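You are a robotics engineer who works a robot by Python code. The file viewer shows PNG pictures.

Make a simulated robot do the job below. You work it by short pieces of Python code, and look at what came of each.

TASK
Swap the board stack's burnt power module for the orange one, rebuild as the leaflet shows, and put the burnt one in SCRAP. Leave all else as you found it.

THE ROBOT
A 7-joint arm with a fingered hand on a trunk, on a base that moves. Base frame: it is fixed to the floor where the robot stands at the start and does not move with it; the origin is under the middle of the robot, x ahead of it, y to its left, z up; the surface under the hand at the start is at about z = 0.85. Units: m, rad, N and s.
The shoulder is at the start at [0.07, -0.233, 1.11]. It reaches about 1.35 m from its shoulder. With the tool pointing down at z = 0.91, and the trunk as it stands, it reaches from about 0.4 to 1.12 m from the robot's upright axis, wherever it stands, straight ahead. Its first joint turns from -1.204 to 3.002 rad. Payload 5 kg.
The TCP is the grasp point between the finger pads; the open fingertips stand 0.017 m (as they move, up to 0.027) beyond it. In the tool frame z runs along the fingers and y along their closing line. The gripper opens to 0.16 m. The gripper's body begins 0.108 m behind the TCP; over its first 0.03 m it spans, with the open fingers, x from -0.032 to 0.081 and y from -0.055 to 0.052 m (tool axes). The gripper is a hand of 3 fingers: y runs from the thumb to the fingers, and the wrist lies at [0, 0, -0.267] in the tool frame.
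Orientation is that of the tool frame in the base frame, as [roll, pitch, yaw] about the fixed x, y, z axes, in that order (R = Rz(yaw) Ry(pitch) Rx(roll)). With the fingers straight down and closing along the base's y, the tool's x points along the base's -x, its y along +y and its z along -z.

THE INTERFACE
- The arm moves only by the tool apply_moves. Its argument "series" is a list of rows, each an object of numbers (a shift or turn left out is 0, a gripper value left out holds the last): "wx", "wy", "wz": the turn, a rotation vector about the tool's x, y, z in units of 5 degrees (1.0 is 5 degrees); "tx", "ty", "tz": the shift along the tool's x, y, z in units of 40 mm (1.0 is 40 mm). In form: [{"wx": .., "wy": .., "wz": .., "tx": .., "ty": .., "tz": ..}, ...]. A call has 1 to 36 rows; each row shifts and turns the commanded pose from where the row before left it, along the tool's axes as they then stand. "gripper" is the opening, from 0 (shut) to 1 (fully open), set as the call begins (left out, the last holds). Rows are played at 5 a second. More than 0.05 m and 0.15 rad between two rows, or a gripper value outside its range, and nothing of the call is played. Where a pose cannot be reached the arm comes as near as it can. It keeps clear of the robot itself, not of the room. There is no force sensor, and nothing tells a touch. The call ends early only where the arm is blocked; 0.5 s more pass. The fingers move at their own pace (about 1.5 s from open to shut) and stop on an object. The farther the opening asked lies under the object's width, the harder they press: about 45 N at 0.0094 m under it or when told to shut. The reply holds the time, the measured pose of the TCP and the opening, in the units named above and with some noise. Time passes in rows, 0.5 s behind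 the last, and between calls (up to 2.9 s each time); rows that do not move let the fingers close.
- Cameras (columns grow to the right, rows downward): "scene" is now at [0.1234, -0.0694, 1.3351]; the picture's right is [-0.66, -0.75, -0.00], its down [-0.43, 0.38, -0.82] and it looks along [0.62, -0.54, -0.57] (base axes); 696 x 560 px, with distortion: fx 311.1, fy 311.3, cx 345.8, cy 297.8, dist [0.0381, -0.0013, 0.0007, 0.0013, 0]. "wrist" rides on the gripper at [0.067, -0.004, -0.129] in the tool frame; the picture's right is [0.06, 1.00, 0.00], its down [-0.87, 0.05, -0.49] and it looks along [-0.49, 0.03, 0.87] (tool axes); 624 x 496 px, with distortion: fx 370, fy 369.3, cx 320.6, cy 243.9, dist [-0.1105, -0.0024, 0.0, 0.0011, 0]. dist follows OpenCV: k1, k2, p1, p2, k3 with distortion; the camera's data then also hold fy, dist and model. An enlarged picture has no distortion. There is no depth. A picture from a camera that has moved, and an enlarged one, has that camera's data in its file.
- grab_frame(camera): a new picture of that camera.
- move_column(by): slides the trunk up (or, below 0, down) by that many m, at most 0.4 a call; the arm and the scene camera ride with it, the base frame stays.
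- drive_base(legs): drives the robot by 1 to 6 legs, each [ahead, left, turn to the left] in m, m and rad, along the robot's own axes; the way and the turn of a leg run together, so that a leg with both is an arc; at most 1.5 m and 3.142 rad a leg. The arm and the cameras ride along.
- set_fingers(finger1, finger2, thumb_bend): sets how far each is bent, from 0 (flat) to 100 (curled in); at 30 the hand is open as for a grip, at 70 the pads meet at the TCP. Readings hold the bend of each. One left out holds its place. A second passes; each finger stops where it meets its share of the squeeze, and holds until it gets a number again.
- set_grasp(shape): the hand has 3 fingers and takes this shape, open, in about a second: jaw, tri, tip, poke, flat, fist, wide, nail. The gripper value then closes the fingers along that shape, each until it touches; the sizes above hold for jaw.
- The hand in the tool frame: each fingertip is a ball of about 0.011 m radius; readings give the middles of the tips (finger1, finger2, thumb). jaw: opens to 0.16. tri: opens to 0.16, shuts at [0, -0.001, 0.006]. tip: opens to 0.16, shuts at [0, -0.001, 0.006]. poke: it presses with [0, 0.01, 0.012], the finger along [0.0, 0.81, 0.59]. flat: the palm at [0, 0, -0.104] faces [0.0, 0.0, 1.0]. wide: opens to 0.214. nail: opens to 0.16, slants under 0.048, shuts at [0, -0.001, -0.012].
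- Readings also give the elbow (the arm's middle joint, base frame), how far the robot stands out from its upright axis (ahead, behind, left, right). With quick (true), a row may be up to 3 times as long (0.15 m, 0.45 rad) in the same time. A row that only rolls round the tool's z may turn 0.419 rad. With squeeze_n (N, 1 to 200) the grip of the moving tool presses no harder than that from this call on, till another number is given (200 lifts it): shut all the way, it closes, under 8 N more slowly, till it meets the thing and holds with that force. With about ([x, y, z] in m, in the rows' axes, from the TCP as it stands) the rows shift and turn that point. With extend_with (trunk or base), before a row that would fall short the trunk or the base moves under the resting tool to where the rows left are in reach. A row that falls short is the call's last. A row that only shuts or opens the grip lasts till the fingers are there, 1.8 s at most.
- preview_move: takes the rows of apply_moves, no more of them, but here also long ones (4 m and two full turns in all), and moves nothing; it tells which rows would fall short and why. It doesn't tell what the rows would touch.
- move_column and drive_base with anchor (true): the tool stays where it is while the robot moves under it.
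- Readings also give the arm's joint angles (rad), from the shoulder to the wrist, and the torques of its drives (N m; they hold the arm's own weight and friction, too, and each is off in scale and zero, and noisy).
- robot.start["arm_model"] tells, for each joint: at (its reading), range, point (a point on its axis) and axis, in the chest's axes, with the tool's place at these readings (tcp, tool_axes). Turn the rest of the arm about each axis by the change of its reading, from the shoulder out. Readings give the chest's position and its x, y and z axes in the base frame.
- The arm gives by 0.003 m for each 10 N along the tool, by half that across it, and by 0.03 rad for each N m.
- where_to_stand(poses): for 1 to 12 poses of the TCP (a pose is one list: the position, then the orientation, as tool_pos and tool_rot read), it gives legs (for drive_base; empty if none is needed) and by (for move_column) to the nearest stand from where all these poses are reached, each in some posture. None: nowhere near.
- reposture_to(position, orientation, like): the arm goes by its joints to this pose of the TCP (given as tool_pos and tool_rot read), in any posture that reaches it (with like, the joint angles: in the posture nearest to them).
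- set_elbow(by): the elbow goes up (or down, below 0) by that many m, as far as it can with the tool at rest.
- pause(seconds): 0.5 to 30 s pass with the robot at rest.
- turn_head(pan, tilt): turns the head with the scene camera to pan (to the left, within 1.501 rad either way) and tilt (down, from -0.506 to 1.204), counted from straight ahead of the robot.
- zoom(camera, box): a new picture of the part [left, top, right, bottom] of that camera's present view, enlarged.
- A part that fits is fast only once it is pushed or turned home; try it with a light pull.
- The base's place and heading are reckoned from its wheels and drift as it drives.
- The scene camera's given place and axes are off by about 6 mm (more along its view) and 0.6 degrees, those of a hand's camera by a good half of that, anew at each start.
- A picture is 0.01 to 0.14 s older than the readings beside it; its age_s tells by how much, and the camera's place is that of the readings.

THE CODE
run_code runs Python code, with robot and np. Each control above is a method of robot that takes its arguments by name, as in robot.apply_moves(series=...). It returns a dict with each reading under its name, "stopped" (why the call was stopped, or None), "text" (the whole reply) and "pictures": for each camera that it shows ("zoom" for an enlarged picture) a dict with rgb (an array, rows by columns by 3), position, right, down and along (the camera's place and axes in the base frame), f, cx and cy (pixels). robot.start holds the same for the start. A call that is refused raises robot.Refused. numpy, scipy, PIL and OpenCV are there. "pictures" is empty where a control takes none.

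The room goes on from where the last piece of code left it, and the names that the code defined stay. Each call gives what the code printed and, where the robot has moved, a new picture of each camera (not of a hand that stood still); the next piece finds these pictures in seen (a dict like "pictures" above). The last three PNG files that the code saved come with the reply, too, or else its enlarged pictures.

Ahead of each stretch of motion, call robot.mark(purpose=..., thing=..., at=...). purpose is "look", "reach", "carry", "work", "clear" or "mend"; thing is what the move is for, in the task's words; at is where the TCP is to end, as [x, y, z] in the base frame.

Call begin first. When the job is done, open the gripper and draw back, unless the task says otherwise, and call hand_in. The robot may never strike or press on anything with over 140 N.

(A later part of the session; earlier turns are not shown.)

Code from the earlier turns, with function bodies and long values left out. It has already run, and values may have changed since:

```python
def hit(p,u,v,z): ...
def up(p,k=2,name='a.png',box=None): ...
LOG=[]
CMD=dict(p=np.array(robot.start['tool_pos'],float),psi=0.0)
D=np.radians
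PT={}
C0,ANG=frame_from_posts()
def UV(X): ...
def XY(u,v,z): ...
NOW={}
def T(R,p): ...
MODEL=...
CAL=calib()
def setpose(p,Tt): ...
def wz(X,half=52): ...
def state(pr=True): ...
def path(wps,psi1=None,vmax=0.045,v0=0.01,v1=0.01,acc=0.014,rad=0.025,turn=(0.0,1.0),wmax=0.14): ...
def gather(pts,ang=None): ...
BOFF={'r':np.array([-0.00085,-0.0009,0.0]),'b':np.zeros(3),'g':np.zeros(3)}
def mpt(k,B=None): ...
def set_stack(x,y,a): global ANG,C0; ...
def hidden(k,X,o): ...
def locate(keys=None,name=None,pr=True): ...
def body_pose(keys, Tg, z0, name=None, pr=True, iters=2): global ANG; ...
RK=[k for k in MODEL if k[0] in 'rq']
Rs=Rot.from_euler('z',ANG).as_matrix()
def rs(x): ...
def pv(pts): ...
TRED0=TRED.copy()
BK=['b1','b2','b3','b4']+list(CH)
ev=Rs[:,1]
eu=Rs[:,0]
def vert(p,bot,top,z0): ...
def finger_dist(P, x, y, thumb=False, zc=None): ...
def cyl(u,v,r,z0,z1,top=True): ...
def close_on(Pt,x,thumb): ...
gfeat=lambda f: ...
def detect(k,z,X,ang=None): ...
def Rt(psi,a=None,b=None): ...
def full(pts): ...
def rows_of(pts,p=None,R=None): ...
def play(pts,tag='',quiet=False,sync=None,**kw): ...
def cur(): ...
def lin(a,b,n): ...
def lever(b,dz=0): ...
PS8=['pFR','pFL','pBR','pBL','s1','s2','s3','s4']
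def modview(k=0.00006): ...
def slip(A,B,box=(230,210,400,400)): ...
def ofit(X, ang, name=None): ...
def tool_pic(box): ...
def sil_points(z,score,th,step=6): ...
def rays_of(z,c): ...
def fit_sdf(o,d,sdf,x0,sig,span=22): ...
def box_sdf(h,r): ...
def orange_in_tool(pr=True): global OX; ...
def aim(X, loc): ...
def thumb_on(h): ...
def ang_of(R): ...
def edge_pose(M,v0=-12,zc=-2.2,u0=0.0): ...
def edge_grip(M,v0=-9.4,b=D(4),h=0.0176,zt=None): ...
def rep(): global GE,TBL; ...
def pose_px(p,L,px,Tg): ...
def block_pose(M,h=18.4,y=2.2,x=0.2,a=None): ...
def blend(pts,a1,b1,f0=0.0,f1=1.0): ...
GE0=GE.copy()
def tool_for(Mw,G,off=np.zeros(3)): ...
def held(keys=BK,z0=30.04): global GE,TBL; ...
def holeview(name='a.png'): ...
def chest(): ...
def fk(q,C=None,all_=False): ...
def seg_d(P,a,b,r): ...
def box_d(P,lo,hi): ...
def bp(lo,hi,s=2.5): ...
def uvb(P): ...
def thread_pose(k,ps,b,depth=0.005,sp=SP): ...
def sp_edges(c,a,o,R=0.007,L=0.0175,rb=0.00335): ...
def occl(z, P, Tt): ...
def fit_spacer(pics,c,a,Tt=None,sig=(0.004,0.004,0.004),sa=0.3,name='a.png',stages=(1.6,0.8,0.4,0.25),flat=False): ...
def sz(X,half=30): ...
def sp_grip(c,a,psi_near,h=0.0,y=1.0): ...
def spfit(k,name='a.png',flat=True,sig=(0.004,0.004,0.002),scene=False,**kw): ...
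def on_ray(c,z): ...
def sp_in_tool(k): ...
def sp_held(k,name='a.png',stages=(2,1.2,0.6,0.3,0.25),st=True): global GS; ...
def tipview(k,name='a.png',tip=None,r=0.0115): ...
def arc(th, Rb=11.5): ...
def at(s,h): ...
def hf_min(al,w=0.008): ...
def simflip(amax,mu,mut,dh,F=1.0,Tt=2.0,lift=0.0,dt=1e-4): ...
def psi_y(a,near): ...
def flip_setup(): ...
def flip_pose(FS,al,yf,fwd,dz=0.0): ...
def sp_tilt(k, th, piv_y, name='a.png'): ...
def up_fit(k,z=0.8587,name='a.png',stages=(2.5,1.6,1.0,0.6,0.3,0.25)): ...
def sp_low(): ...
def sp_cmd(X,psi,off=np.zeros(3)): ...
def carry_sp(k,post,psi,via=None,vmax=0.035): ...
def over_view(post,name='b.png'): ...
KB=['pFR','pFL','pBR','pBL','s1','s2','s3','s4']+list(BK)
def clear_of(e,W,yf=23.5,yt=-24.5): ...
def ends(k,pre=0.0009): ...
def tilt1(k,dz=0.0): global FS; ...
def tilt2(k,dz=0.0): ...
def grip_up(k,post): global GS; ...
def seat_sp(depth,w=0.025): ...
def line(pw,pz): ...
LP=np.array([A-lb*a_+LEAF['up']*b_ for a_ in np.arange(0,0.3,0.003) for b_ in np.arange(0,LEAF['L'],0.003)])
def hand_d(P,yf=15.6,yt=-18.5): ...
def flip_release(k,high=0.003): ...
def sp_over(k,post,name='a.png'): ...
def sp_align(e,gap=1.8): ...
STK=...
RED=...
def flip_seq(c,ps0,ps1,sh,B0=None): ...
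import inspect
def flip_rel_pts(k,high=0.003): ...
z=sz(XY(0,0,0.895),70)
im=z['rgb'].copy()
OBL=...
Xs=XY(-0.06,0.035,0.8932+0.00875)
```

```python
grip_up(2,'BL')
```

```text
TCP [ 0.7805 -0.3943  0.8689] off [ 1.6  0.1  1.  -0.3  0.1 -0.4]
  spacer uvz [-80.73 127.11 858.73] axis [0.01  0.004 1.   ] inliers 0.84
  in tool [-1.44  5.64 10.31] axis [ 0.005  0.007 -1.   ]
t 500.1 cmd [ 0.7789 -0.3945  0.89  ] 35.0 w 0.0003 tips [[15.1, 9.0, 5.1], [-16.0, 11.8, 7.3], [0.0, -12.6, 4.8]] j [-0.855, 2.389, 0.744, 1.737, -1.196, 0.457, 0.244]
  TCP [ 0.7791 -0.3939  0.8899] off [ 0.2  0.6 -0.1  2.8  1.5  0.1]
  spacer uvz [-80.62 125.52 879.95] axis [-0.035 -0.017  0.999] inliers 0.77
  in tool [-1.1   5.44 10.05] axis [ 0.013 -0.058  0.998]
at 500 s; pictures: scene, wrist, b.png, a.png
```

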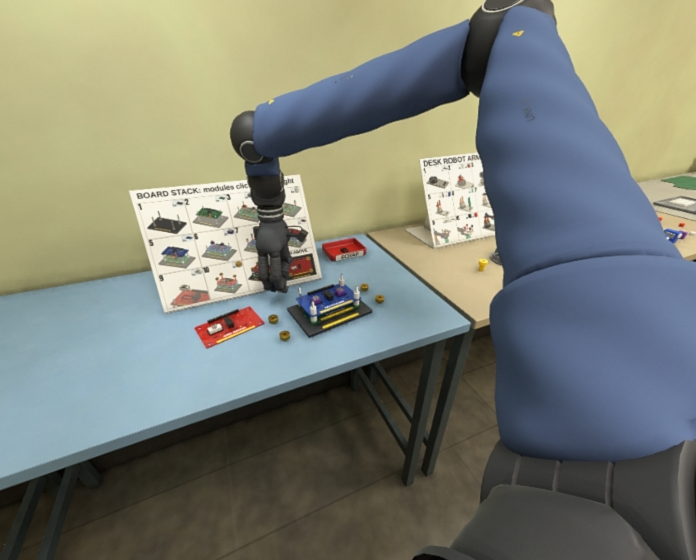

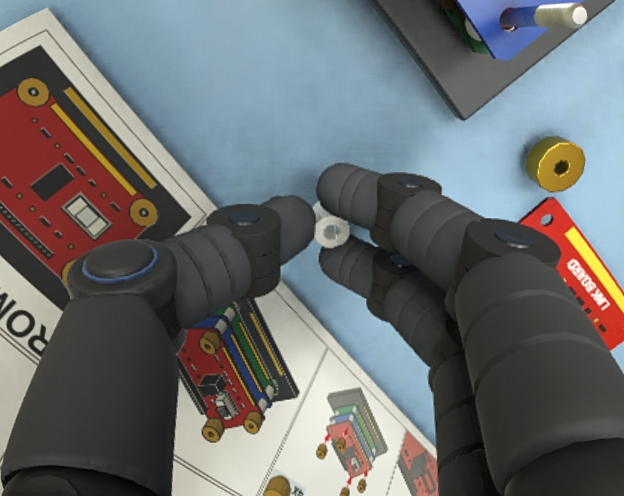

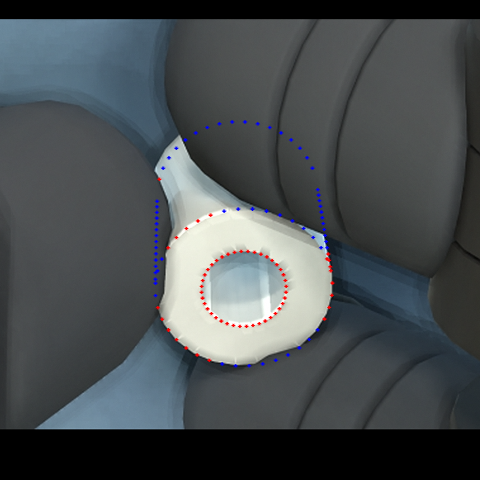

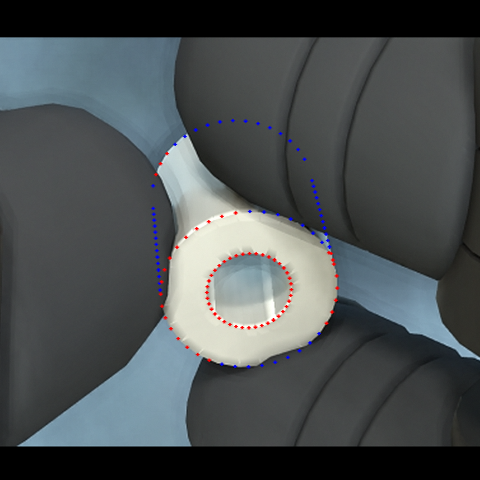

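```python
carry_sp(2,'BL',CMD['psi'],via=[XY(-0.075,0.098,0.9)])
e=sp_over(2,'BL');over_view('BL')
```

```text
t 501.9 cmd [ 0.6866 -0.4009  0.9495] 35.0 w 0.0004 tips [[14.7, 8.6, 6.1], [-14.8, 10.2, 5.9], [0.0, -12.6, 4.8]] j [-0.644, 2.285, 0.679, 1.939, -1.232, 0.52, 0.297]
  feats pFL s2 s3 (0 dropped) max 0.03 shift [ 0.8808  0.4385  0.3489 -0.3157 -0.0502  0.5177] {'r': [-0.6, -0.8, 0.2], 'b': [-0.1, 0.8, -0.3], 'g': [0.1, -0.2, 2.7]}
  TCP [ 0.6849 -0.4024  0.9479] off [-1.7 -1.4 -1.5 -1.  -0.   0.2]
  board b2 b3 c0 c1 c2 c7 c8 c9 c10 c11 c12 c20 c21 | uvz [ -0.3    0.7  892.78] rot deg [ 0.13 -0.13  0.03] sd [0.03 0.03 0.12] [0.37 0.32 0.03] | in tool [ 63.29 -16.3   53.54]
  spacer uvz [-58.41  33.38 938.11] axis [-0.012  0.028 -1.   ] inliers 0.63
  in tool [-1.04  5.62 10.16] axis [ 0.016  0.068 -0.998]
  lower end from post tip [ 1.49 -1.37  2.36]
at 502 s; pictures: scene, wrist, c.png, a.png, b.png
```

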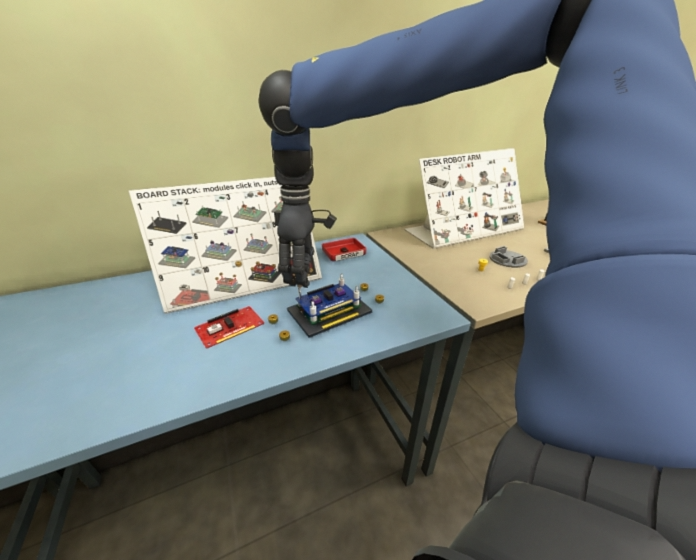

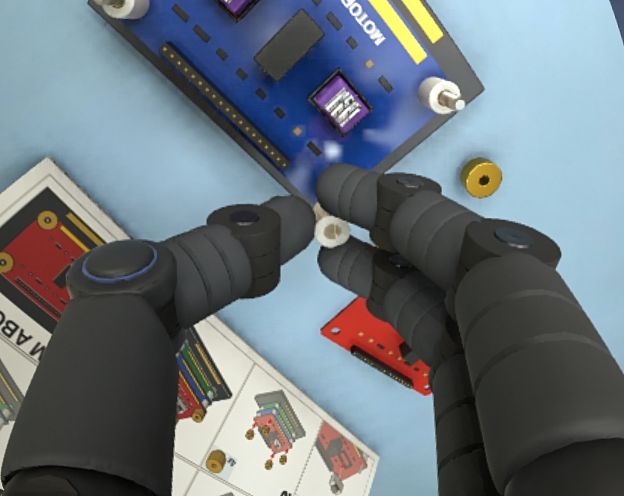

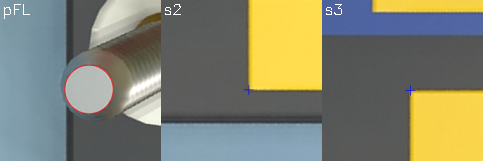

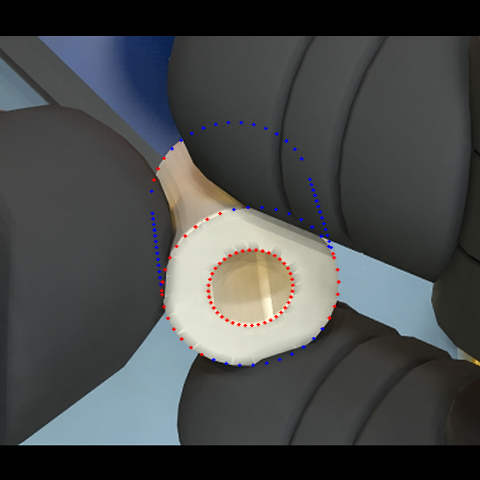

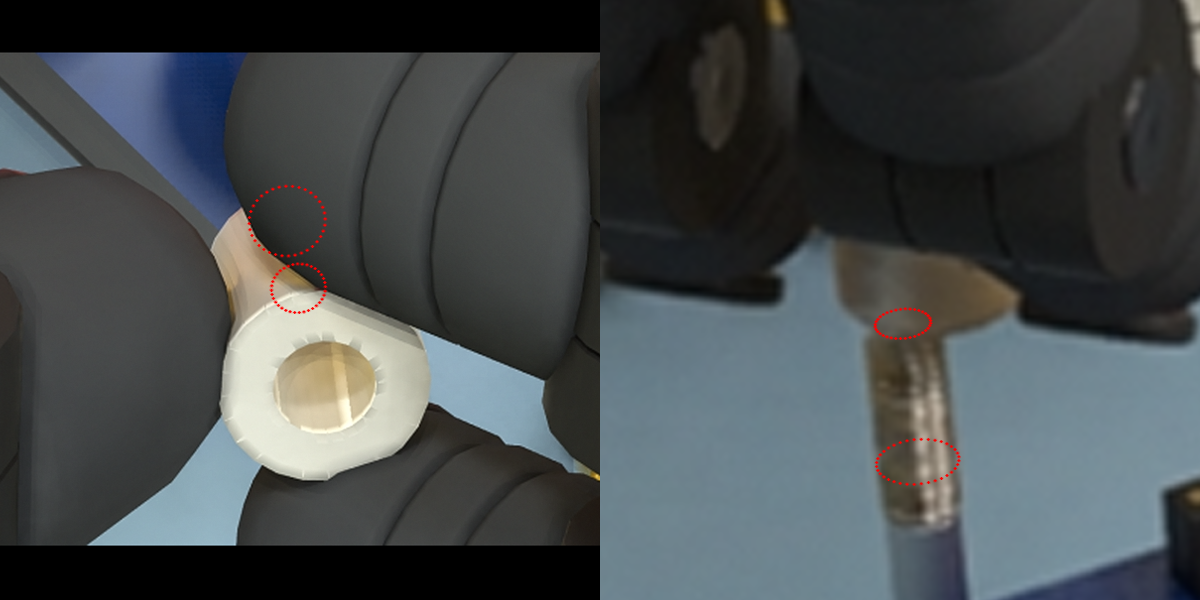

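```python
sp_align(e,gap=1.6)
e=sp_over(2,'BL');over_view('BL')
```

```text
t 502.6 cmd [ 0.6882 -0.3997  0.9487] 35.0 w 0.0004 tips [[14.7, 8.6, 6.1], [-14.8, 10.2, 5.9], [0.0, -12.6, 4.8]] j [-0.648, 2.29, 0.681, 1.932, -1.229, 0.524, 0.297]
  feats pFL s2 s3 (0 dropped) max 0.05 shift [ 0.9832  0.1446  0.3071 -0.5251 -0.4996  1.0902] {'r': [-0.6, -0.8, 0.2], 'b': [-0.1, 0.8, -0.3], 'g': [0.1, -0.2, 2.7]}
  TCP [ 0.6876 -0.4005  0.9482] off [-0.6 -0.9 -0.5 -0.7  0.6  0.9]
  board b2 b3 c0 c1 c2 c6 c7 c8 c9 c10 c11 c20 c21 | uvz [ -0.34   0.69 892.57] rot deg [ 0.09 -0.08  0.06] sd [0.03 0.03 0.16] [0.31 0.33 0.03] | in tool [ 66.48 -16.24  54.01]
  spacer uvz [-60.5   35.65 938.63] axis [ 0.013 -0.026  1.   ] inliers 0.77
  in tool [-0.91  5.6   9.91] axis [ 0.016  0.066 -0.998]
  lower end from post tip [-0.61  0.88  2.89]
at 503 s; pictures: scene, wrist, c.png, a.png, b.png
```

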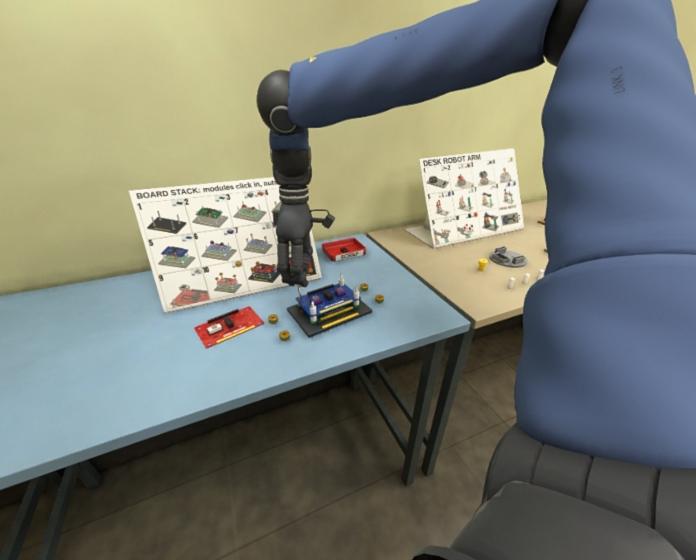

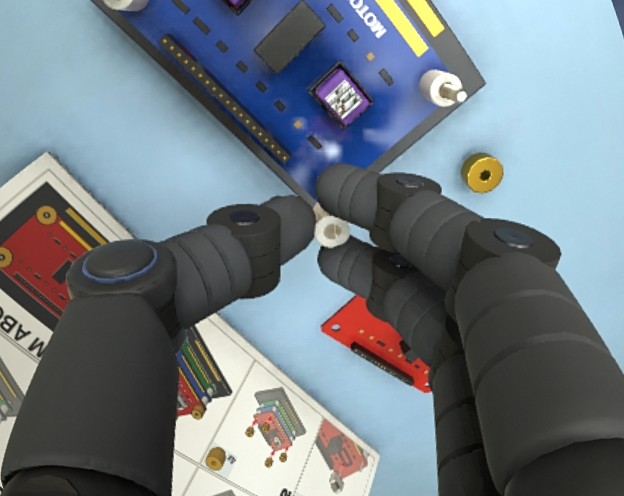

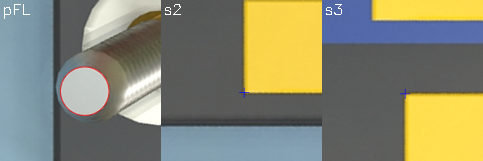

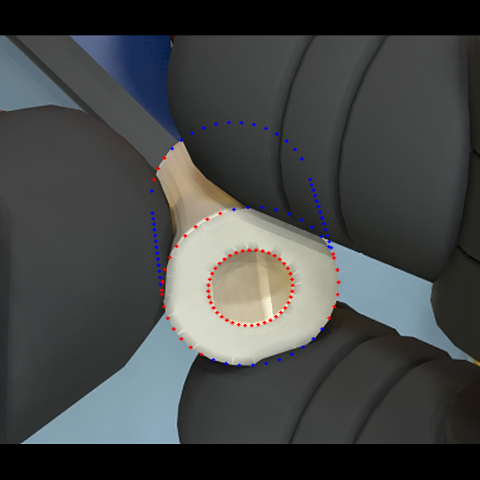

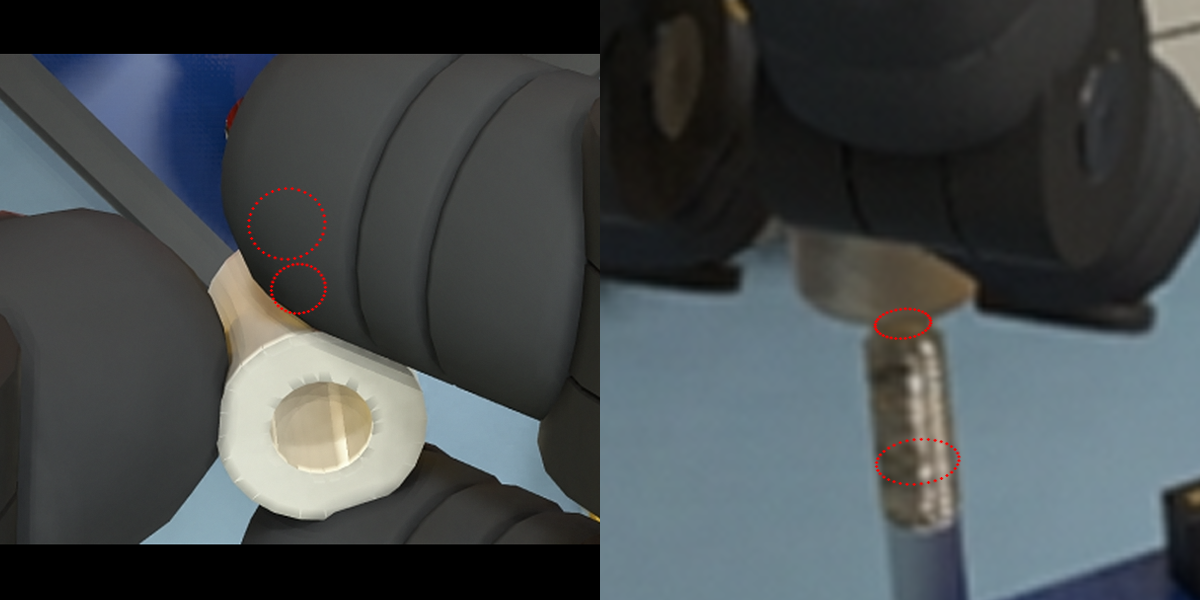

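```python
p0=CMD['p'].copy();q=p0+eu*0.0004-ev*0.0006
play([(q-[0,0,d],CMD['psi']) for d in (0.001,0.004,0.008)],'S2 enter',sync=False)
e=sp_over(2,'BL');over_view('BL')
```

```text
t 503.7 cmd [ 0.6875 -0.4     0.9407] 35.0 w 0.0004 tips [[14.7, 8.6, 6.1], [-14.8, 10.2, 5.9], [0.0, -12.6, 4.8]] j [-0.656, 2.29, 0.677, 1.936, -1.22, 0.515, 0.302]
  feats pFL s2 s3 (0 dropped) max 0.02 shift [ 0.488  -0.2957  0.089  -0.285  -0.2381  0.9519] {'r': [-0.6, -0.8, 0.2], 'b': [-0.1, 0.8, -0.3], 'g': [0.1, -0.2, 2.7]}
  TCP [ 0.688  -0.4003  0.9411] off [ 0.5 -0.3  0.4 -0.5  0.6  0.1]
  board b2 b3 c0 c1 c2 c6 c7 c8 c9 c10 c11 c20 c21 | uvz [ -0.22   0.71 892.94] rot deg [ 0.1  -0.08  0.  ] sd [0.03 0.03 0.15] [0.29 0.32 0.04] | in tool [ 66.97 -15.96  46.51]
  spacer uvz [-60.89  35.78 931.48] axis [0.011 0.008 1.   ] inliers 0.74
  in tool [-0.76  5.8   9.97] axis [ 0.01  -0.044  0.999]
  lower end from post tip [-0.98  0.71 -4.27]
at 504 s; pictures: scene, wrist, c.png, a.png, b.png
```

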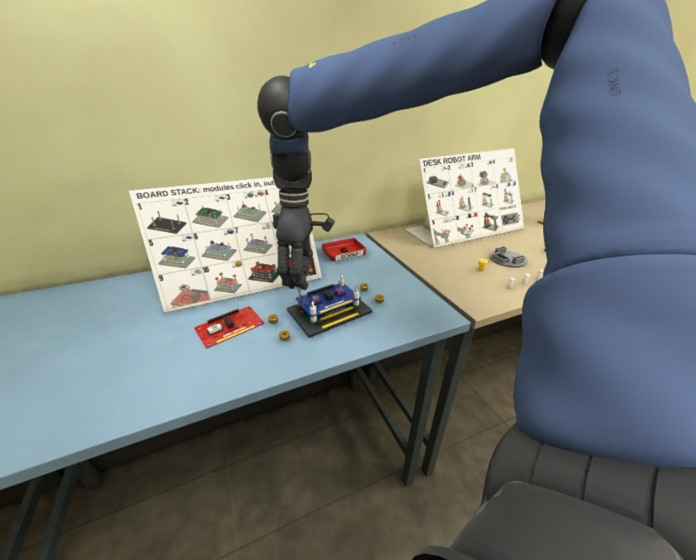

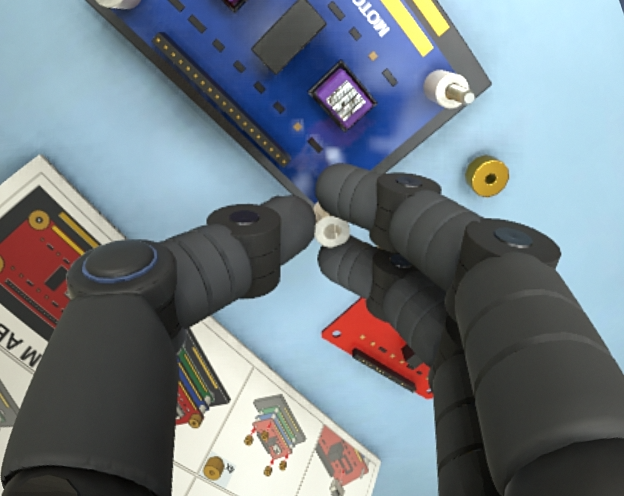

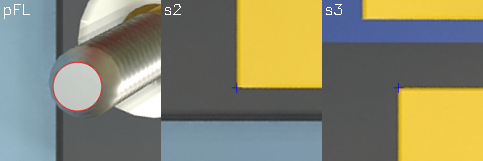

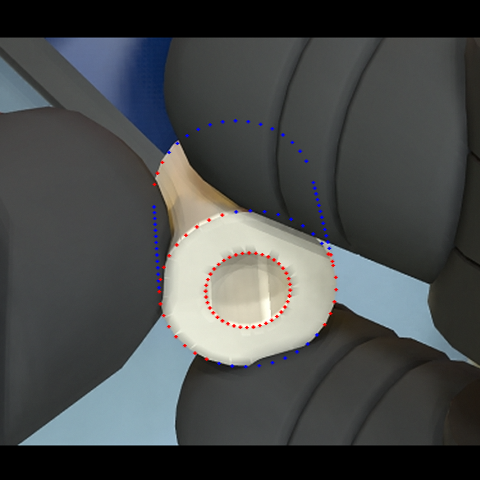

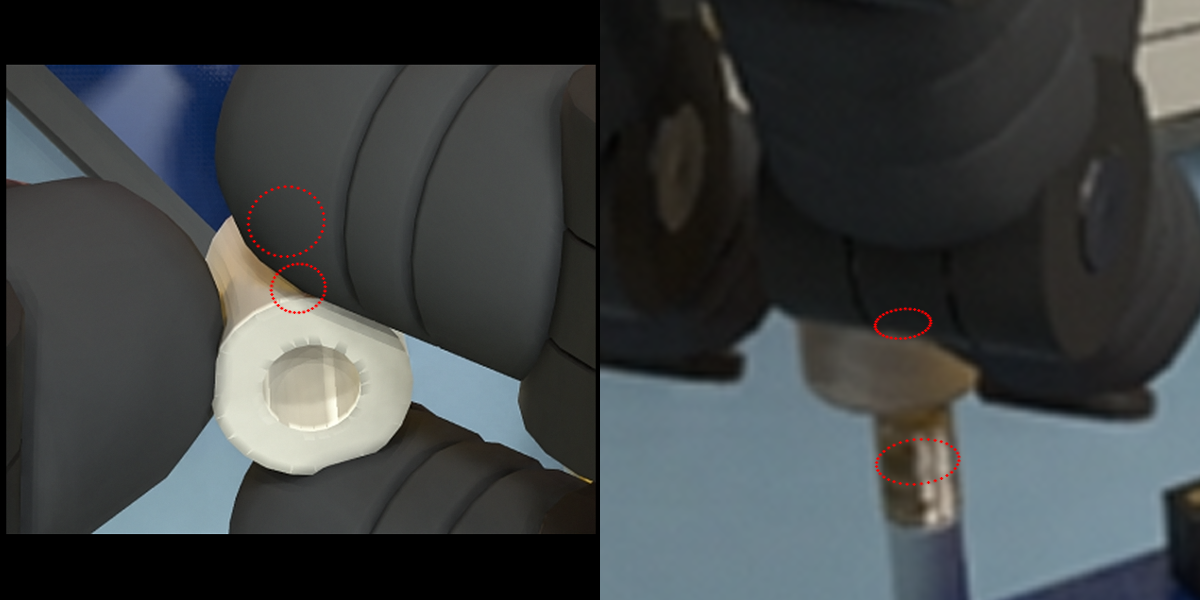

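```python
q0=CMD['p'].copy();c_=eu*0.001-ev*0.0008;depth=0.024
play([(q0+c_*min(1,f*5)-[0,0,depth*f],CMD['psi']) for f in (0.12,0.42,0.75,0.93,1.0)],'spacer down post',sync=False,quiet=True)
q=CMD['p'].copy();up_=np.append(q[:2],0.958)
robot.mark(purpose='clear',thing='spacer',at=[float(x) for x in up_])
play([(q,CMD['psi'])]+[(q+(up_-q)*f,CMD['psi']) for f in (0.04,0.3,0.75,1.0)],'spacer let go',sync=False,gripper=0.025/0.16,squeeze_n=30)
state();locate(KB)
up(sz(XY(0,0,0.895),60),1.6,'a.png')
```

```text
t 507.3 cmd [ 0.6866 -0.4008  0.958 ] 35.0 w 0.025 tips [[14.5, 22.7, 6.1], [-14.7, 23.5, 5.4], [-0.6, -23.8, 5.7]] j [-0.637, 2.29, 0.684, 1.929, -1.243, 0.534, 0.29]
  TCP [ 0.6864 -0.402   0.9586] off [-0.2 -1.2  0.6 -0.5 -0.   0.2]
  feats s2 s3 b2 b3 c0 c1 c2 c7 c8 c9 c10 c11 c20 c21 (2 dropped) max 0.22 shift [ -0.722    0.0285  -0.2656   0.7522 -12.2171  -2.4844] {'r': [-0.6, -0.8, 0.2], 'b': [-0.0, 0.3, 1.5], 'g': [0.1, -0.2, 2.7]}
  TCP [ 0.6857 -0.402   0.9583] off [ -0.9  -1.1   0.3   0.2 -12.2  -2.3]
at 507 s; pictures: scene, wrist, a.png
```

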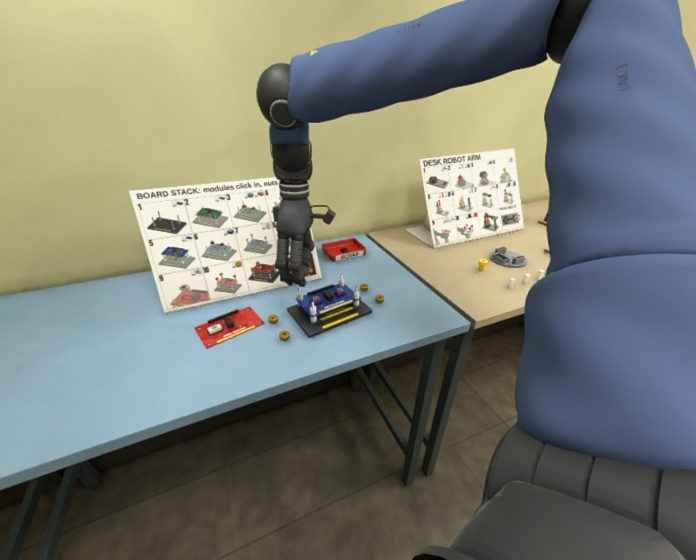

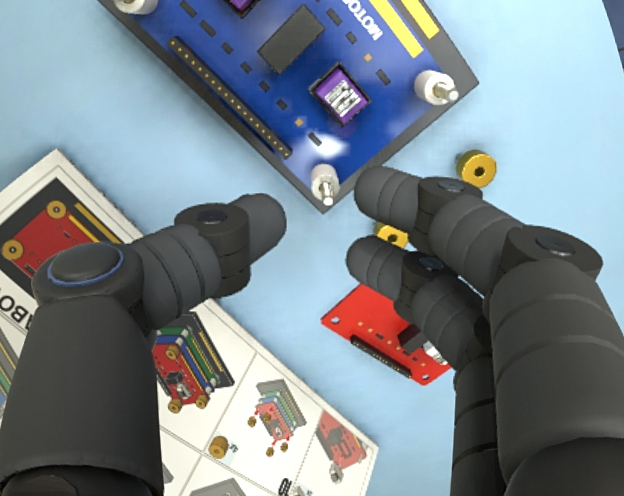

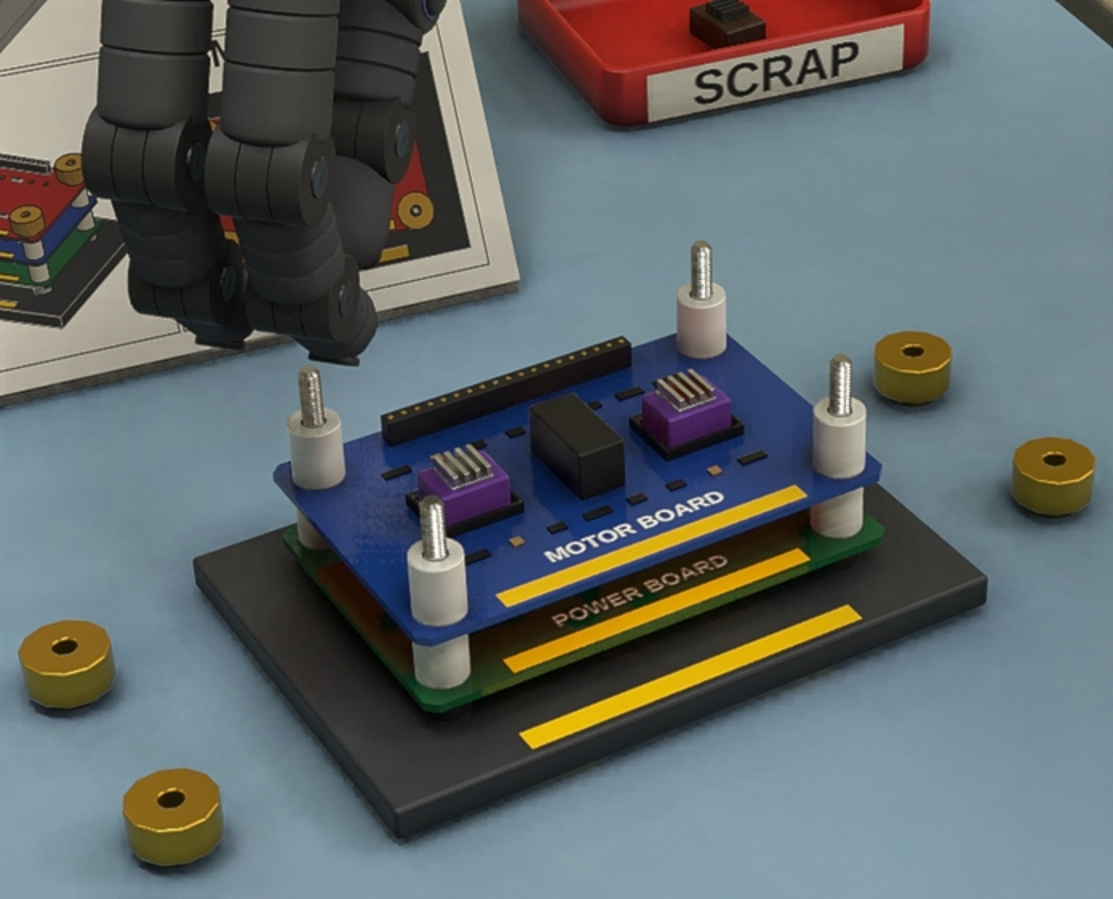

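```python
BOFF['b']=np.array([-0.0001,0.0008,-0.0003]);set_stack(C0[0],C0[1],ANG)
state();locate(PS8,'c.png')
M=body_pose(BK,T(Rs,XY(0,0,0.8932)),30.04)
state(False)
o_=setpose(NOW['w'],NOW['T'])
obs,vs=gather({k:PT[k] for k in PS8 if not hidden(k,PT[k],o_['position'])})
I_=np.linalg.inv(NOW['T']@CAL['X'])
for o in obs:
    c=I_@np.append(mpt(o['k'],BOFF),1);print(o['k'],((c[:2]/c[2]-o['xy'])*c[2]*1000).round(2))
up(wz(XY(0,0,0.9),110),1.6,'a.png')
```

```text
TCP [ 0.6864 -0.402   0.9586] off [-0.2 -1.2  0.6 -0.5 -0.   0.2]
  feats pFL pBL s2 s3 (0 dropped) max 0.05 shift [ 0.7424  0.0631 -0.2254  0.3296 -0.8581 -0.5962] {'r': [-0.6, -0.8, 0.2], 'b': [-0.1, 0.8, -0.3], 'g': [0.1, -0.2, 2.7]}
  TCP [ 0.6871 -0.4019  0.9584] off [ 0.6 -1.1  0.4 -0.2 -0.9 -0.4]
  board b2 b3 c0 c1 c2 c7 c8 c9 c10 c11 c20 c21 | uvz [ -0.1    0.81 893.18] rot deg [-0.22 -0.24 -0.01] sd [0.03 0.03 0.17] [0.41 0.43 0.04] | in tool [ 65.61 -16.18  63.5 ]
pFL [-0.61  0.65]
pBL [-0.46  0.52]
s2 [-0.64  0.93]
s3 [-0.61  0.84]
at 507 s; pictures: c.png, a.png
```

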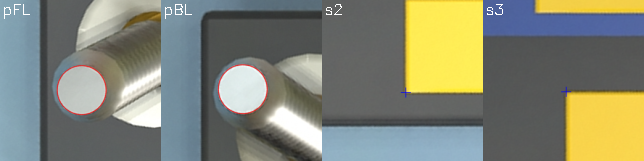

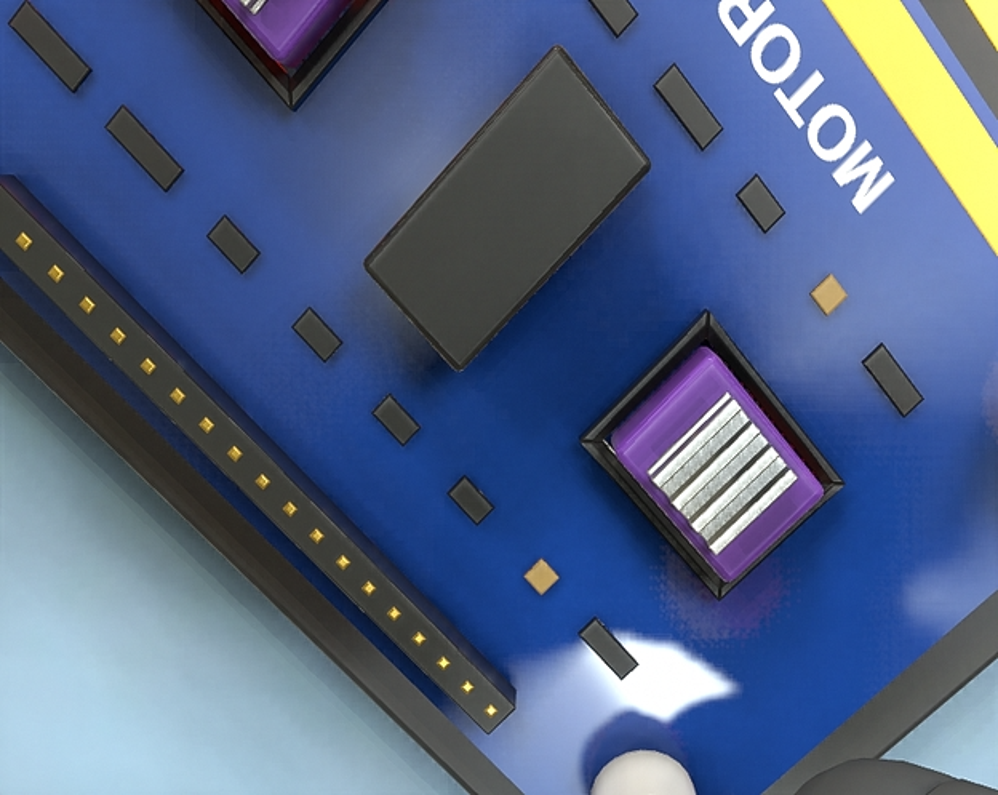

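```python
print(RK);print(TRED0, UV(TRED0[:3,3]));print('GE',GE,'GE0',GE0)
for i,l in enumerate(LOG):
    if 'blue' in l.get('tag','').lower() or 'block' in l.get('tag','').lower() or 'red' in l.get('tag','').lower(): print(i,l['tag'],end=' | ')
print(LOG[-1].keys())
```

```text
['r1', 'r2', 'r3', 'r4', 'q0', 'q1', 'q2', 'q3', 'q4', 'q5', 'q6', 'q7']
[[-0.0471  0.9989 -0.0031  0.7541]
 [-0.9989 -0.0471  0.0003 -0.2347]
 [ 0.0001  0.0031  1.      0.8534]
 [ 0.      0.      0.      1.    ]] [-229.3261   79.8199  853.4006]
GE [[-1.     -0.0041  0.0028  0.    ]
 [-0.0041  1.      0.0087  0.0038]
 [-0.0028  0.0087 -1.      0.0185]
 [ 0.      0.      0.      1.    ]] GE0 [[-1.      0.      0.004   0.0001]
 [ 0.0001  1.      0.0098  0.0034]
 [-0.004   0.0098 -0.9999  0.0188]
 [ 0.      0.      0.      1.    ]]
93 toRed | 102 red: round the top edge | 103 red: push upright | 104 red: pinch | 105 red: carry upright | 106 red: stand | 107 red: lean | 108 red: fingers away | 109 red: lower 1 | 110 red: fingers away | 111 red: lower flat | 112 red: clear | 113 blue: approach | 114 blue: down | 115 blue: close | 116 blue: lift 1 | 117 blue: lift 2 | 118 blue: carry | 170 to blue | 171 down to blue | 177 over blue block | 178 around block | 181 blue to posts | 182 blue onto tips | 183 blue down | 184 blue: let go | dict_keys(['tag', 'cmd', 'r', 'cam', 'tilt', 'roll', 'wcam', 'loc'])
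at 507 s; pictures: none, as the robot has not moved
```

```python
up(sz(TRED0[:3,3],50),1.6,'a.png')
up(robot.zoom(camera='scene',box=[120,165,330,320])['pictures']['zoom'],1.8,'b.png')
```

```text
at 507 s; pictures: a.png, b.png
```

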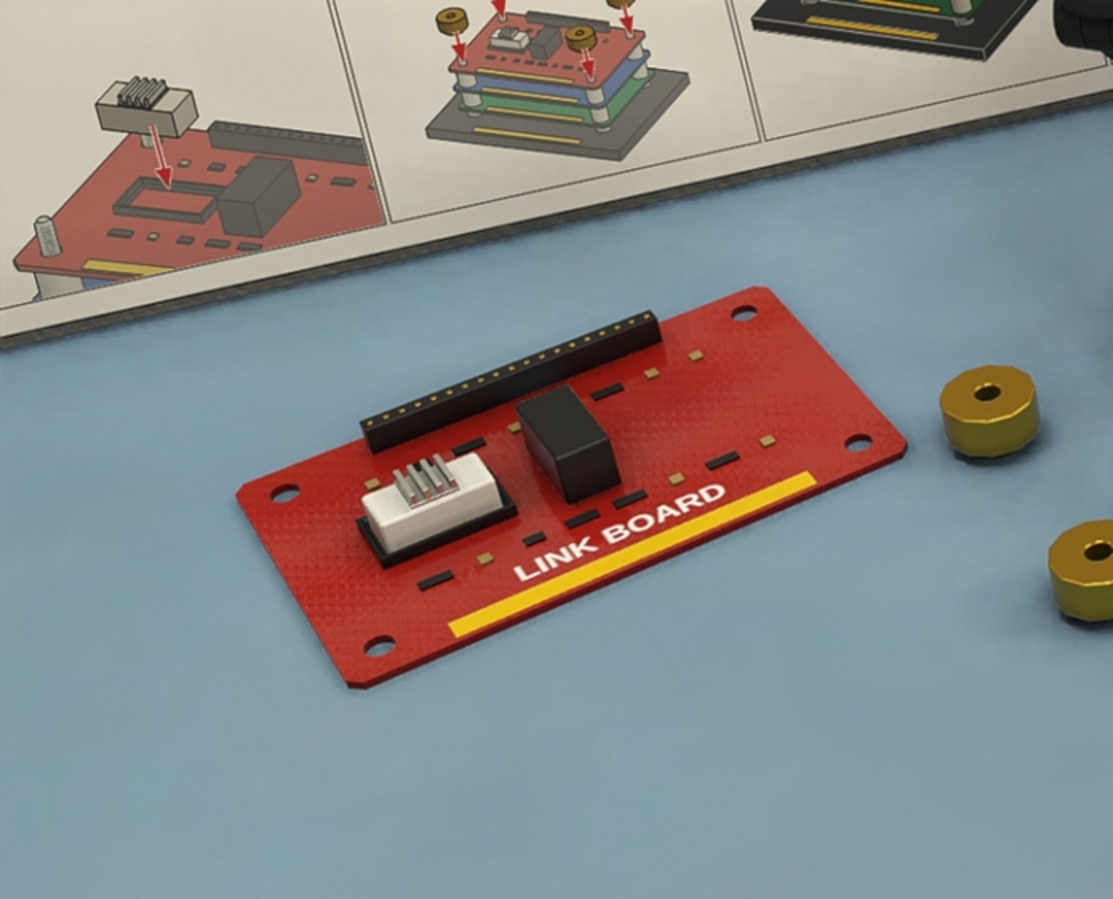

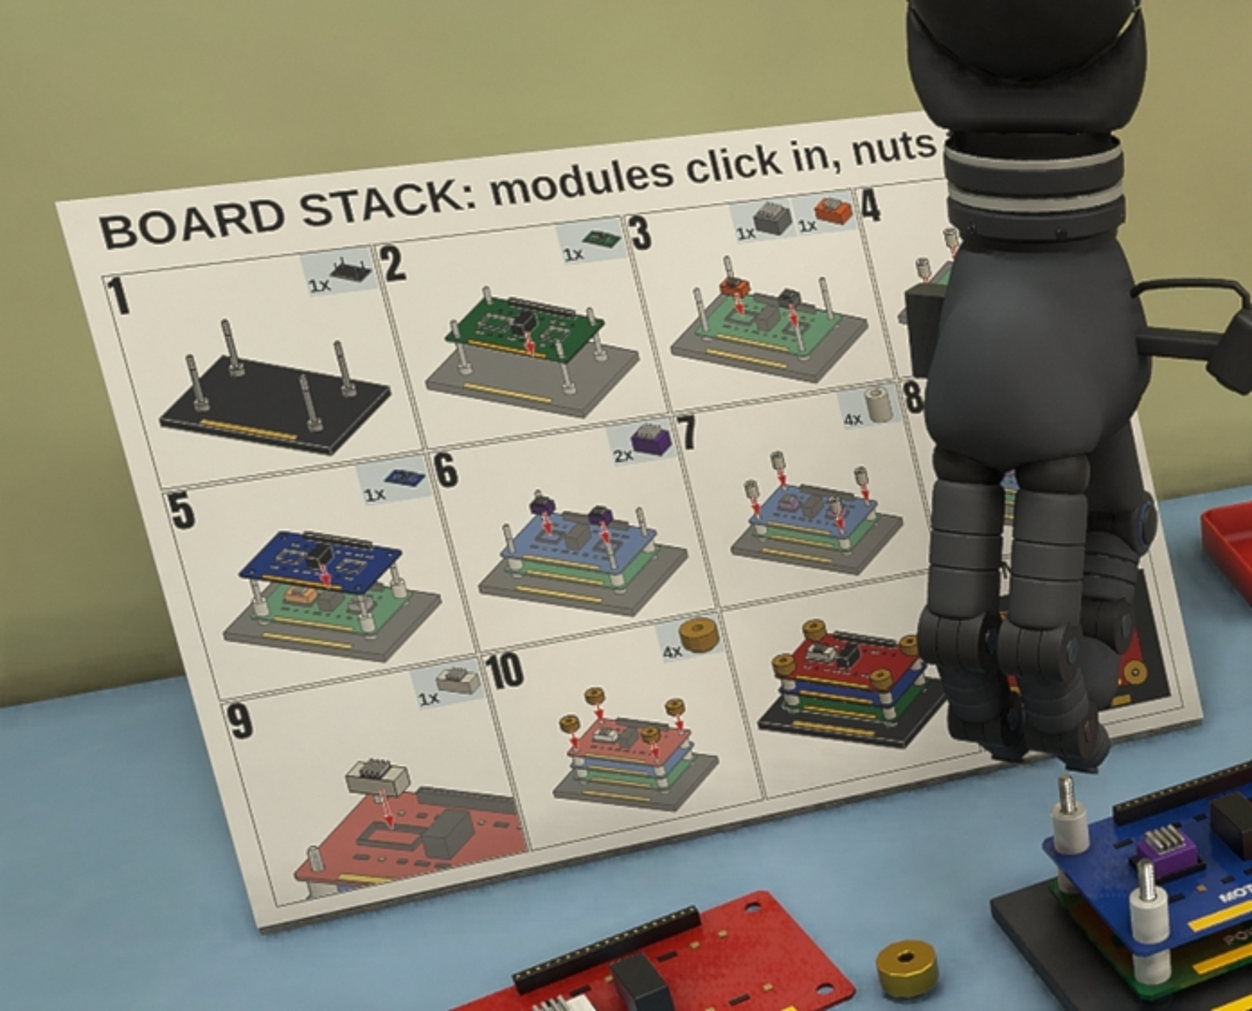

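```python
for i in list(range(78,96))+list(range(113,119))+list(range(176,186)):
    l=LOG[i];r=l['r'];c=l['cmd']
    try: print(i,l['tag'],'|',UV(c['p'] if isinstance(c,dict) else c[0]).round(1),np.degrees(c['psi'] if isinstance(c,dict) else c[1]).round(1),np.degrees(l.get('tilt',0)).round(1),'w',r.get('gripper',r.get('gripper_width',r.get('opening'))),(np.array(r['fingertips'])*1000).round(1).tolist())
    except Exception as ex: print(i,l['tag'],ex,c,list(r.keys()))
```

```text
78 pBLtop | [-59.1  35.6 934.2] 215.0 0.0 w None [[15.1, 6.3, 4.4], [-15.8, 4.7, 5.7], [0.1, -7.1, 3.2]]
79 pBLwind | [-59.1  35.6 945.2] -103.0 0.0 w None [[15.1, 6.3, 4.4], [-15.7, 5.0, 6.2], [0.3, -7.1, 4.9]]
80 pBLtop | [-59.1  35.6 935. ] 217.0 0.0 w None [[15.1, 6.3, 4.4], [-15.3, 4.8, 4.5], [0.1, -7.3, 2.7]]
81 pBLwind | [-59.1  35.6 946. ] -106.0 0.0 w None [[15.1, 6.3, 4.4], [-14.9, 4.5, 5.7], [-0.2, -7.3, 3.8]]
82 pBLtop | [-59.1  35.6 935.5] 181.0 0.0 w None [[15.1, 6.3, 4.4], [-14.8, 4.6, 4.9], [-0.2, -7.1, 2.8]]
83 lift | [-60.1  35.5 945.5] 181.0 0.0 w None [[15.1, 6.3, 4.4], [-14.8, 4.6, 4.9], [-0.3, -7.1, 3.8]]
84 open | [-61.7  35.3 944.5] 179.0 0.0 w None [[14.0, 23.6, 5.7], [-15.0, 23.0, 6.7], [-0.2, -25.5, 4.9]]
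85 deep | [-62.1  36.1 927.2] 173.0 0.0 w None [[14.0, 23.6, 5.7], [-15.0, 23.0, 6.7], [-0.2, -25.5, 4.9]]
86 set | [-61.9  37.  926.7] 171.0 0.0 w None [[14.0, 23.6, 5.7], [-15.0, 23.0, 6.7], [-0.2, -25.5, 4.9]]
87 close | [-61.9  37.  926.7] 171.0 0.0 w None [[14.8, 13.8, 6.5], [-15.0, 13.2, 7.1], [-0.3, -19.9, 4.3]]
88 last | [-61.7  35.9 929. ] 195.0 0.0 w None [[14.8, 13.8, 6.5], [-15.0, 14.1, 6.8], [0.4, -18.4, 5.2]]
89 last | [-61.4  35.4 930. ] 207.0 0.0 w None [[14.8, 13.8, 6.5], [-15.0, 14.1, 6.8], [0.1, -18.8, 3.5]]
90 park | [-134.   39.  866.] 81.0 0.0 w None [[14.8, 13.8, 6.5], [-14.8, 13.9, 7.3], [-0.3, -20.2, 4.6]]
91 set | [-134.    39.   863.4] 81.0 0.0 w None [[14.8, 13.8, 6.5], [-14.8, 13.9, 7.3], [-0.3, -20.2, 4.6]]
92 open | [-134.    39.   863.4] 81.0 0.0 w None [[15.1, 24.5, 7.6], [-15.0, 25.2, 6.8], [-0.4, -27.0, 5.1]]
93 toRed | [  0.1  -0.1 954. ] -98.7 0.0 w None [[14.9, 27.8, 7.4], [-14.9, 26.7, 5.5], [0.1, -29.3, 5.1]]
94 down | [  0.   -1.6 926.5] -98.7 -1.5 w None [[15.7, 24.8, 7.4], [-15.6, 24.4, 6.6], [0.3, -26.2, 5.6]]
95 set | [  0.8  -2.2 925.2] -98.7 -1.5 w None [[15.7, 24.8, 7.4], [-15.6, 24.4, 6.6], [0.3, -26.2, 5.6]]
113 blue: approach | [  0.   -3.1 934.7] -98.7 -1.5 w None [[15.3, 30.4, 6.5], [-13.9, 28.7, 6.1], [-0.3, -24.7, 4.2]]
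114 blue: down | [ -0.8  -2.1 911.9] -98.6 -1.5 w None [[14.7, 24.3, 5.9], [-15.3, 23.6, 5.1], [0.3, -24.7, 5.0]]
115 blue: close | [ -0.8  -2.1 911.9] -98.6 -1.5 w None [[15.1, 22.0, 5.5], [-14.8, 20.7, 5.7], [-0.8, -21.3, 4.4]]
116 blue: lift 1 | [ -0.8  -3.  920.9] -98.6 -1.5 w None [[15.5, 19.8, 6.1], [-15.8, 19.4, 6.3], [-0.8, -21.3, 4.4]]
117 blue: lift 2 | [ -1.1  -4.1 958.2] -98.5 -3.5 w None [[15.5, 19.8, 6.1], [-15.8, 19.4, 6.3], [-0.8, -21.3, 4.4]]
118 blue: carry | [188.8 121.6 880.2] -98.5 -3.5 w None [[15.5, 19.8, 6.1], [-15.8, 19.4, 6.3], [0.3, -21.1, 4.2]]
176 rise | [ 58.6  86.  917. ] -11.4 0.0 w None [[14.8, 74.2, 6.9], [-14.9, 73.7, 6.7], [0.5, -75.6, 4.8]]
177 over blue block | [ 65.5  97.1 898.1] -99.4 7.2 w None [[14.7, 24.5, 5.7], [-15.3, 26.1, 6.0], [0.2, -26.8, 5.9]]
178 around block | [ 66.6  93.5 880.1] -99.4 7.1 w None [[14.9, 23.8, 5.7], [-14.8, 23.5, 6.4], [0.2, -25.4, 5.4]]
179 nails down | [ 66.6  93.  876.2] -99.4 7.1 w None [[14.9, 23.8, 5.7], [-14.8, 23.5, 6.4], [0.2, -25.4, 5.4]]
180 close | [ 66.6  93.  876.2] -99.4 7.1 w None [[15.5, 21.3, 6.6], [-14.5, 20.2, 6.1], [0.2, -20.8, 5.2]]
181 blue to posts | [  0.4  -4.6 952.2] -98.7 -0.6 w None [[15.5, 21.3, 6.6], [-14.5, 20.2, 6.1], [0.2, -20.8, 5.2]]
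182 blue onto tips | [  0.9  -3.9 941.2] -98.5 -0.6 w None [[15.5, 21.3, 6.6], [-14.5, 20.2, 6.1], [0.2, -20.8, 5.2]]
183 blue down | [  0.1  -3.5 911.7] -98.5 -0.6 w None [[14.6, 18.7, 5.9], [-15.1, 19.2, 5.9], [-0.5, -19.1, 5.3]]
184 blue: let go | [  0.1  -2.5 931.7] -98.5 -0.6 w None [[14.8, 25.8, 6.3], [-14.8, 25.0, 5.7], [-0.4, -27.3, 5.0]]
185 to S4 | [348.3  86.  889.4] -112.4 -1.0 w None [[15.3, 21.4, 6.4], [-15.0, 22.3, 5.9], [0.2, -23.5, 5.2]]
at 507 s; pictures: none, as the robot has not moved
```

```python
for i in list(range(95,103)):
    l=LOG[i];r=l['r'];c=l['cmd']
    print(i,l['tag'],'|',UV(c['p'] if isinstance(c,dict) else c[0]).round(1),np.degrees(c['psi'] if isinstance(c,dict) else c[1]).round(1),np.degrees(l.get('tilt',0)).round(1),(np.array(r['fingertips'])*1000).round(1).tolist())
z=sz(TRED0[:3,3],50)
Ii=np.linalg.inv(TRED0)
def inb(px,h): return ((Ii@np.append(hit(z,*(np.array(px)/1.6),TRED0[2,3]+h/1000),1))[:3]*1000).round(1)
for nm,px,h in [('blk BL top',(517,398),15),('blk BR top',(566,385),15),('blk FR top',(606,439),15),('blk FL top',(557,456),15),('blk FL bot',(571,502),0),('blk FR bot',(620,488),0),
   ('sock FR',(516,515),0),('sock FL',(386,568),0),('sock BL',(357,520),3),('mod FR top',(494,481),11),('mod BR top',(474,454),11),('mod FL top',(380,524),11),('hdr L',(361,424),8),('hdr R',(653,311),8)]:
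    print(nm,inb(px,h))
print({k:MODEL[k] for k in RK})
print(RED.shape if hasattr(RED,'shape') else RED)
```

```text
95 set | [  0.8  -2.2 925.2] -98.7 -1.5 [[15.7, 24.8, 7.4], [-15.6, 24.4, 6.6], [0.3, -26.2, 5.6]]
96 close | [  0.8  -2.2 925.2] -98.7 -1.5 [[15.1, 18.9, 6.1], [-15.2, 18.3, 6.4], [-0.3, -20.2, 5.6]]
97 lift | [  0.9  -2.7 930.2] -98.7 -1.5 [[15.8, 17.9, 6.4], [-15.2, 18.3, 6.4], [-0.3, -20.2, 5.6]]
98 carry | [-334.7   56.1  871.1] -71.7 -1.5 [[15.3, 18.9, 5.9], [-14.8, 17.6, 6.2], [-0.3, -20.2, 5.6]]
99 carry | [-254.8   62.1  875.4] -78.7 -1.5 [[14.8, 18.4, 7.1], [-14.8, 17.6, 6.2], [-0.3, -20.2, 5.6]]
100 open | [-254.8   62.1  875.4] -78.7 -1.5 [[14.8, 26.7, 5.3], [-15.2, 26.8, 5.5], [0.2, -26.5, 5.3]]
101 toSp | [-60.  35. 957.] -100.0 0.0 [[15.3, 25.1, 6.9], [-15.2, 26.8, 5.5], [0.3, -26.9, 5.0]]
102 red: round the top edge | [-118.    51.2  928. ] -106.6 0.0 [[15.3, 25.1, 6.9], [-15.2, 26.8, 5.5], [0.3, -26.9, 5.0]]
blk BL top [-5.5 14.8 15. ]
blk BR top [ 6.1 12.3 15. ]
blk FR top [  5.8 -14.8  15. ]
blk FL top [ -6.1 -13.7  15. ]
blk FL bot [ -5.8 -13.4   0. ]
blk FR bot [  5.7 -15.7   0. ]
sock FR [-18.2  -9.8   0. ]
sock FL [-49.8  -9.6   0. ]
sock BL [-50.    8.5   3. ]
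mod FR top [-20.6  -8.2  11. ]
mod BR top [-20.7   5.   11. ]
mod FL top [-47.6  -7.1  11. ]
hdr L [-38.1  38.5   7.9]
hdr R [38.  38.6  7.9]
{'r1': (45, -43.5, 50.04), 'r2': (-45, -43.5, 50.04), 'r3': (-45, -37.5, 50.04), 'r4': (45, -37.5, 50.04), 'q0': (42, -21, 50.55), 'q1': (18, -21, 50.55), 'q2': (-30, -21, 50.55), 'q3': (42, 24, 50.55), 'q4': (30, 24, 50.55), 'q5': (6, 24, 50.55), 'q6': (-6, 24, 50.55), 'q7': (-42, 24, 50.55)}
(1370, 3)
at 507 s; pictures: 5874_zoom.png
```

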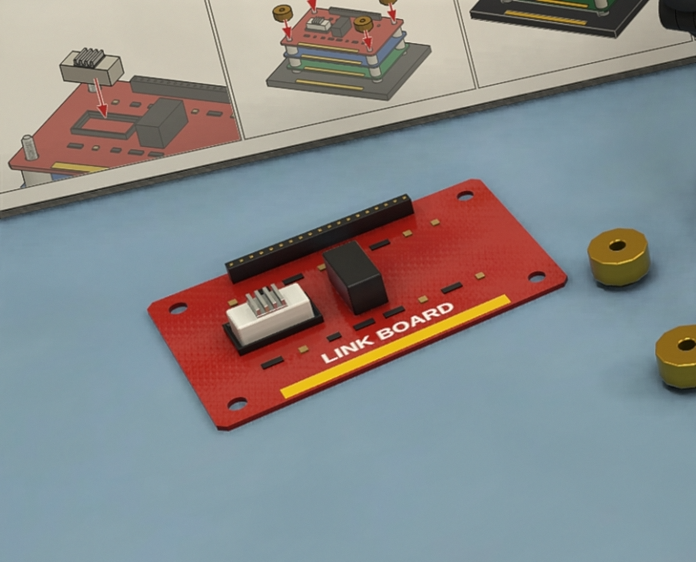

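```python
h=block_pose(TRED0,h=40);print(UV(h[0]),np.degrees(h[1:]))
STK2=np.vstack([STK,uvb(np.vstack([cyl(u,v,7,893,911) for u in (-60,60) for v in (-35,35)]+[cyl(u,v,3,911,927) for u in (-60,60) for v in (-35,35)]))])
mid=XY(-0.14,0.056,0.952);ab=h[0]+[0,0,0.025]
pts=blend(path([mid,ab,h[0]],h[1],vmax=0.03,v0=0.008,v1=0.005,acc=0.01,rad=[0.04,0.02],turn=(0.0,0.9),wmax=0.135),h[2],h[3],0,0.9)
print(len(pts))
for e in pts: print(UV(e[0]).round(0),np.degrees(e[1]).round(0),clear_of(e,LP,26,-27)[0],clear_of(e,STK2,26,-27)[0])
pv(pts)
```

```text
[-228.7796   76.4871  893.3189] [-92.6983  -1.68    -0.0081]
19
[-65.  40. 957.] 28.0 127.0 22.5
[-75.  42. 957.] 21.0 128.3 18.7
[-86.  45. 956.] 13.0 130.0 16.7
[-96.  47. 955.] 6.0 132.1 14.0
[-107.   49.  954.] -2.0 134.3 16.5
[-117.   51.  953.] -9.0 132.2 23.4
[-127.   53.  952.] -16.0 127.4 31.6
[-137.   56.  950.] -24.0 122.7 36.7
[-148.   58.  947.] -31.0 118.2 43.8
[-158.   60.  944.] -38.0 113.9 52.7
[-168.   62.  941.] -46.0 107.9 56.3
[-177.   65.  938.] -53.0 102.0 53.3
[-187.   67.  934.] -61.0 96.7 52.3
[-197.   69.  930.] -68.0 92.3 54.5
[-207.   71.  927.] -75.0 88.4 59.9
[-216.   74.  923.] -83.0 84.7 67.7
[-225.   76.  916.] -90.0 80.7 75.4
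[-229.   76.  903.] -93.0 73.6 76.0
[-229.   76.  893.] -93.0 68.9 73.2
at 507 s; pictures: scene, wrist
```

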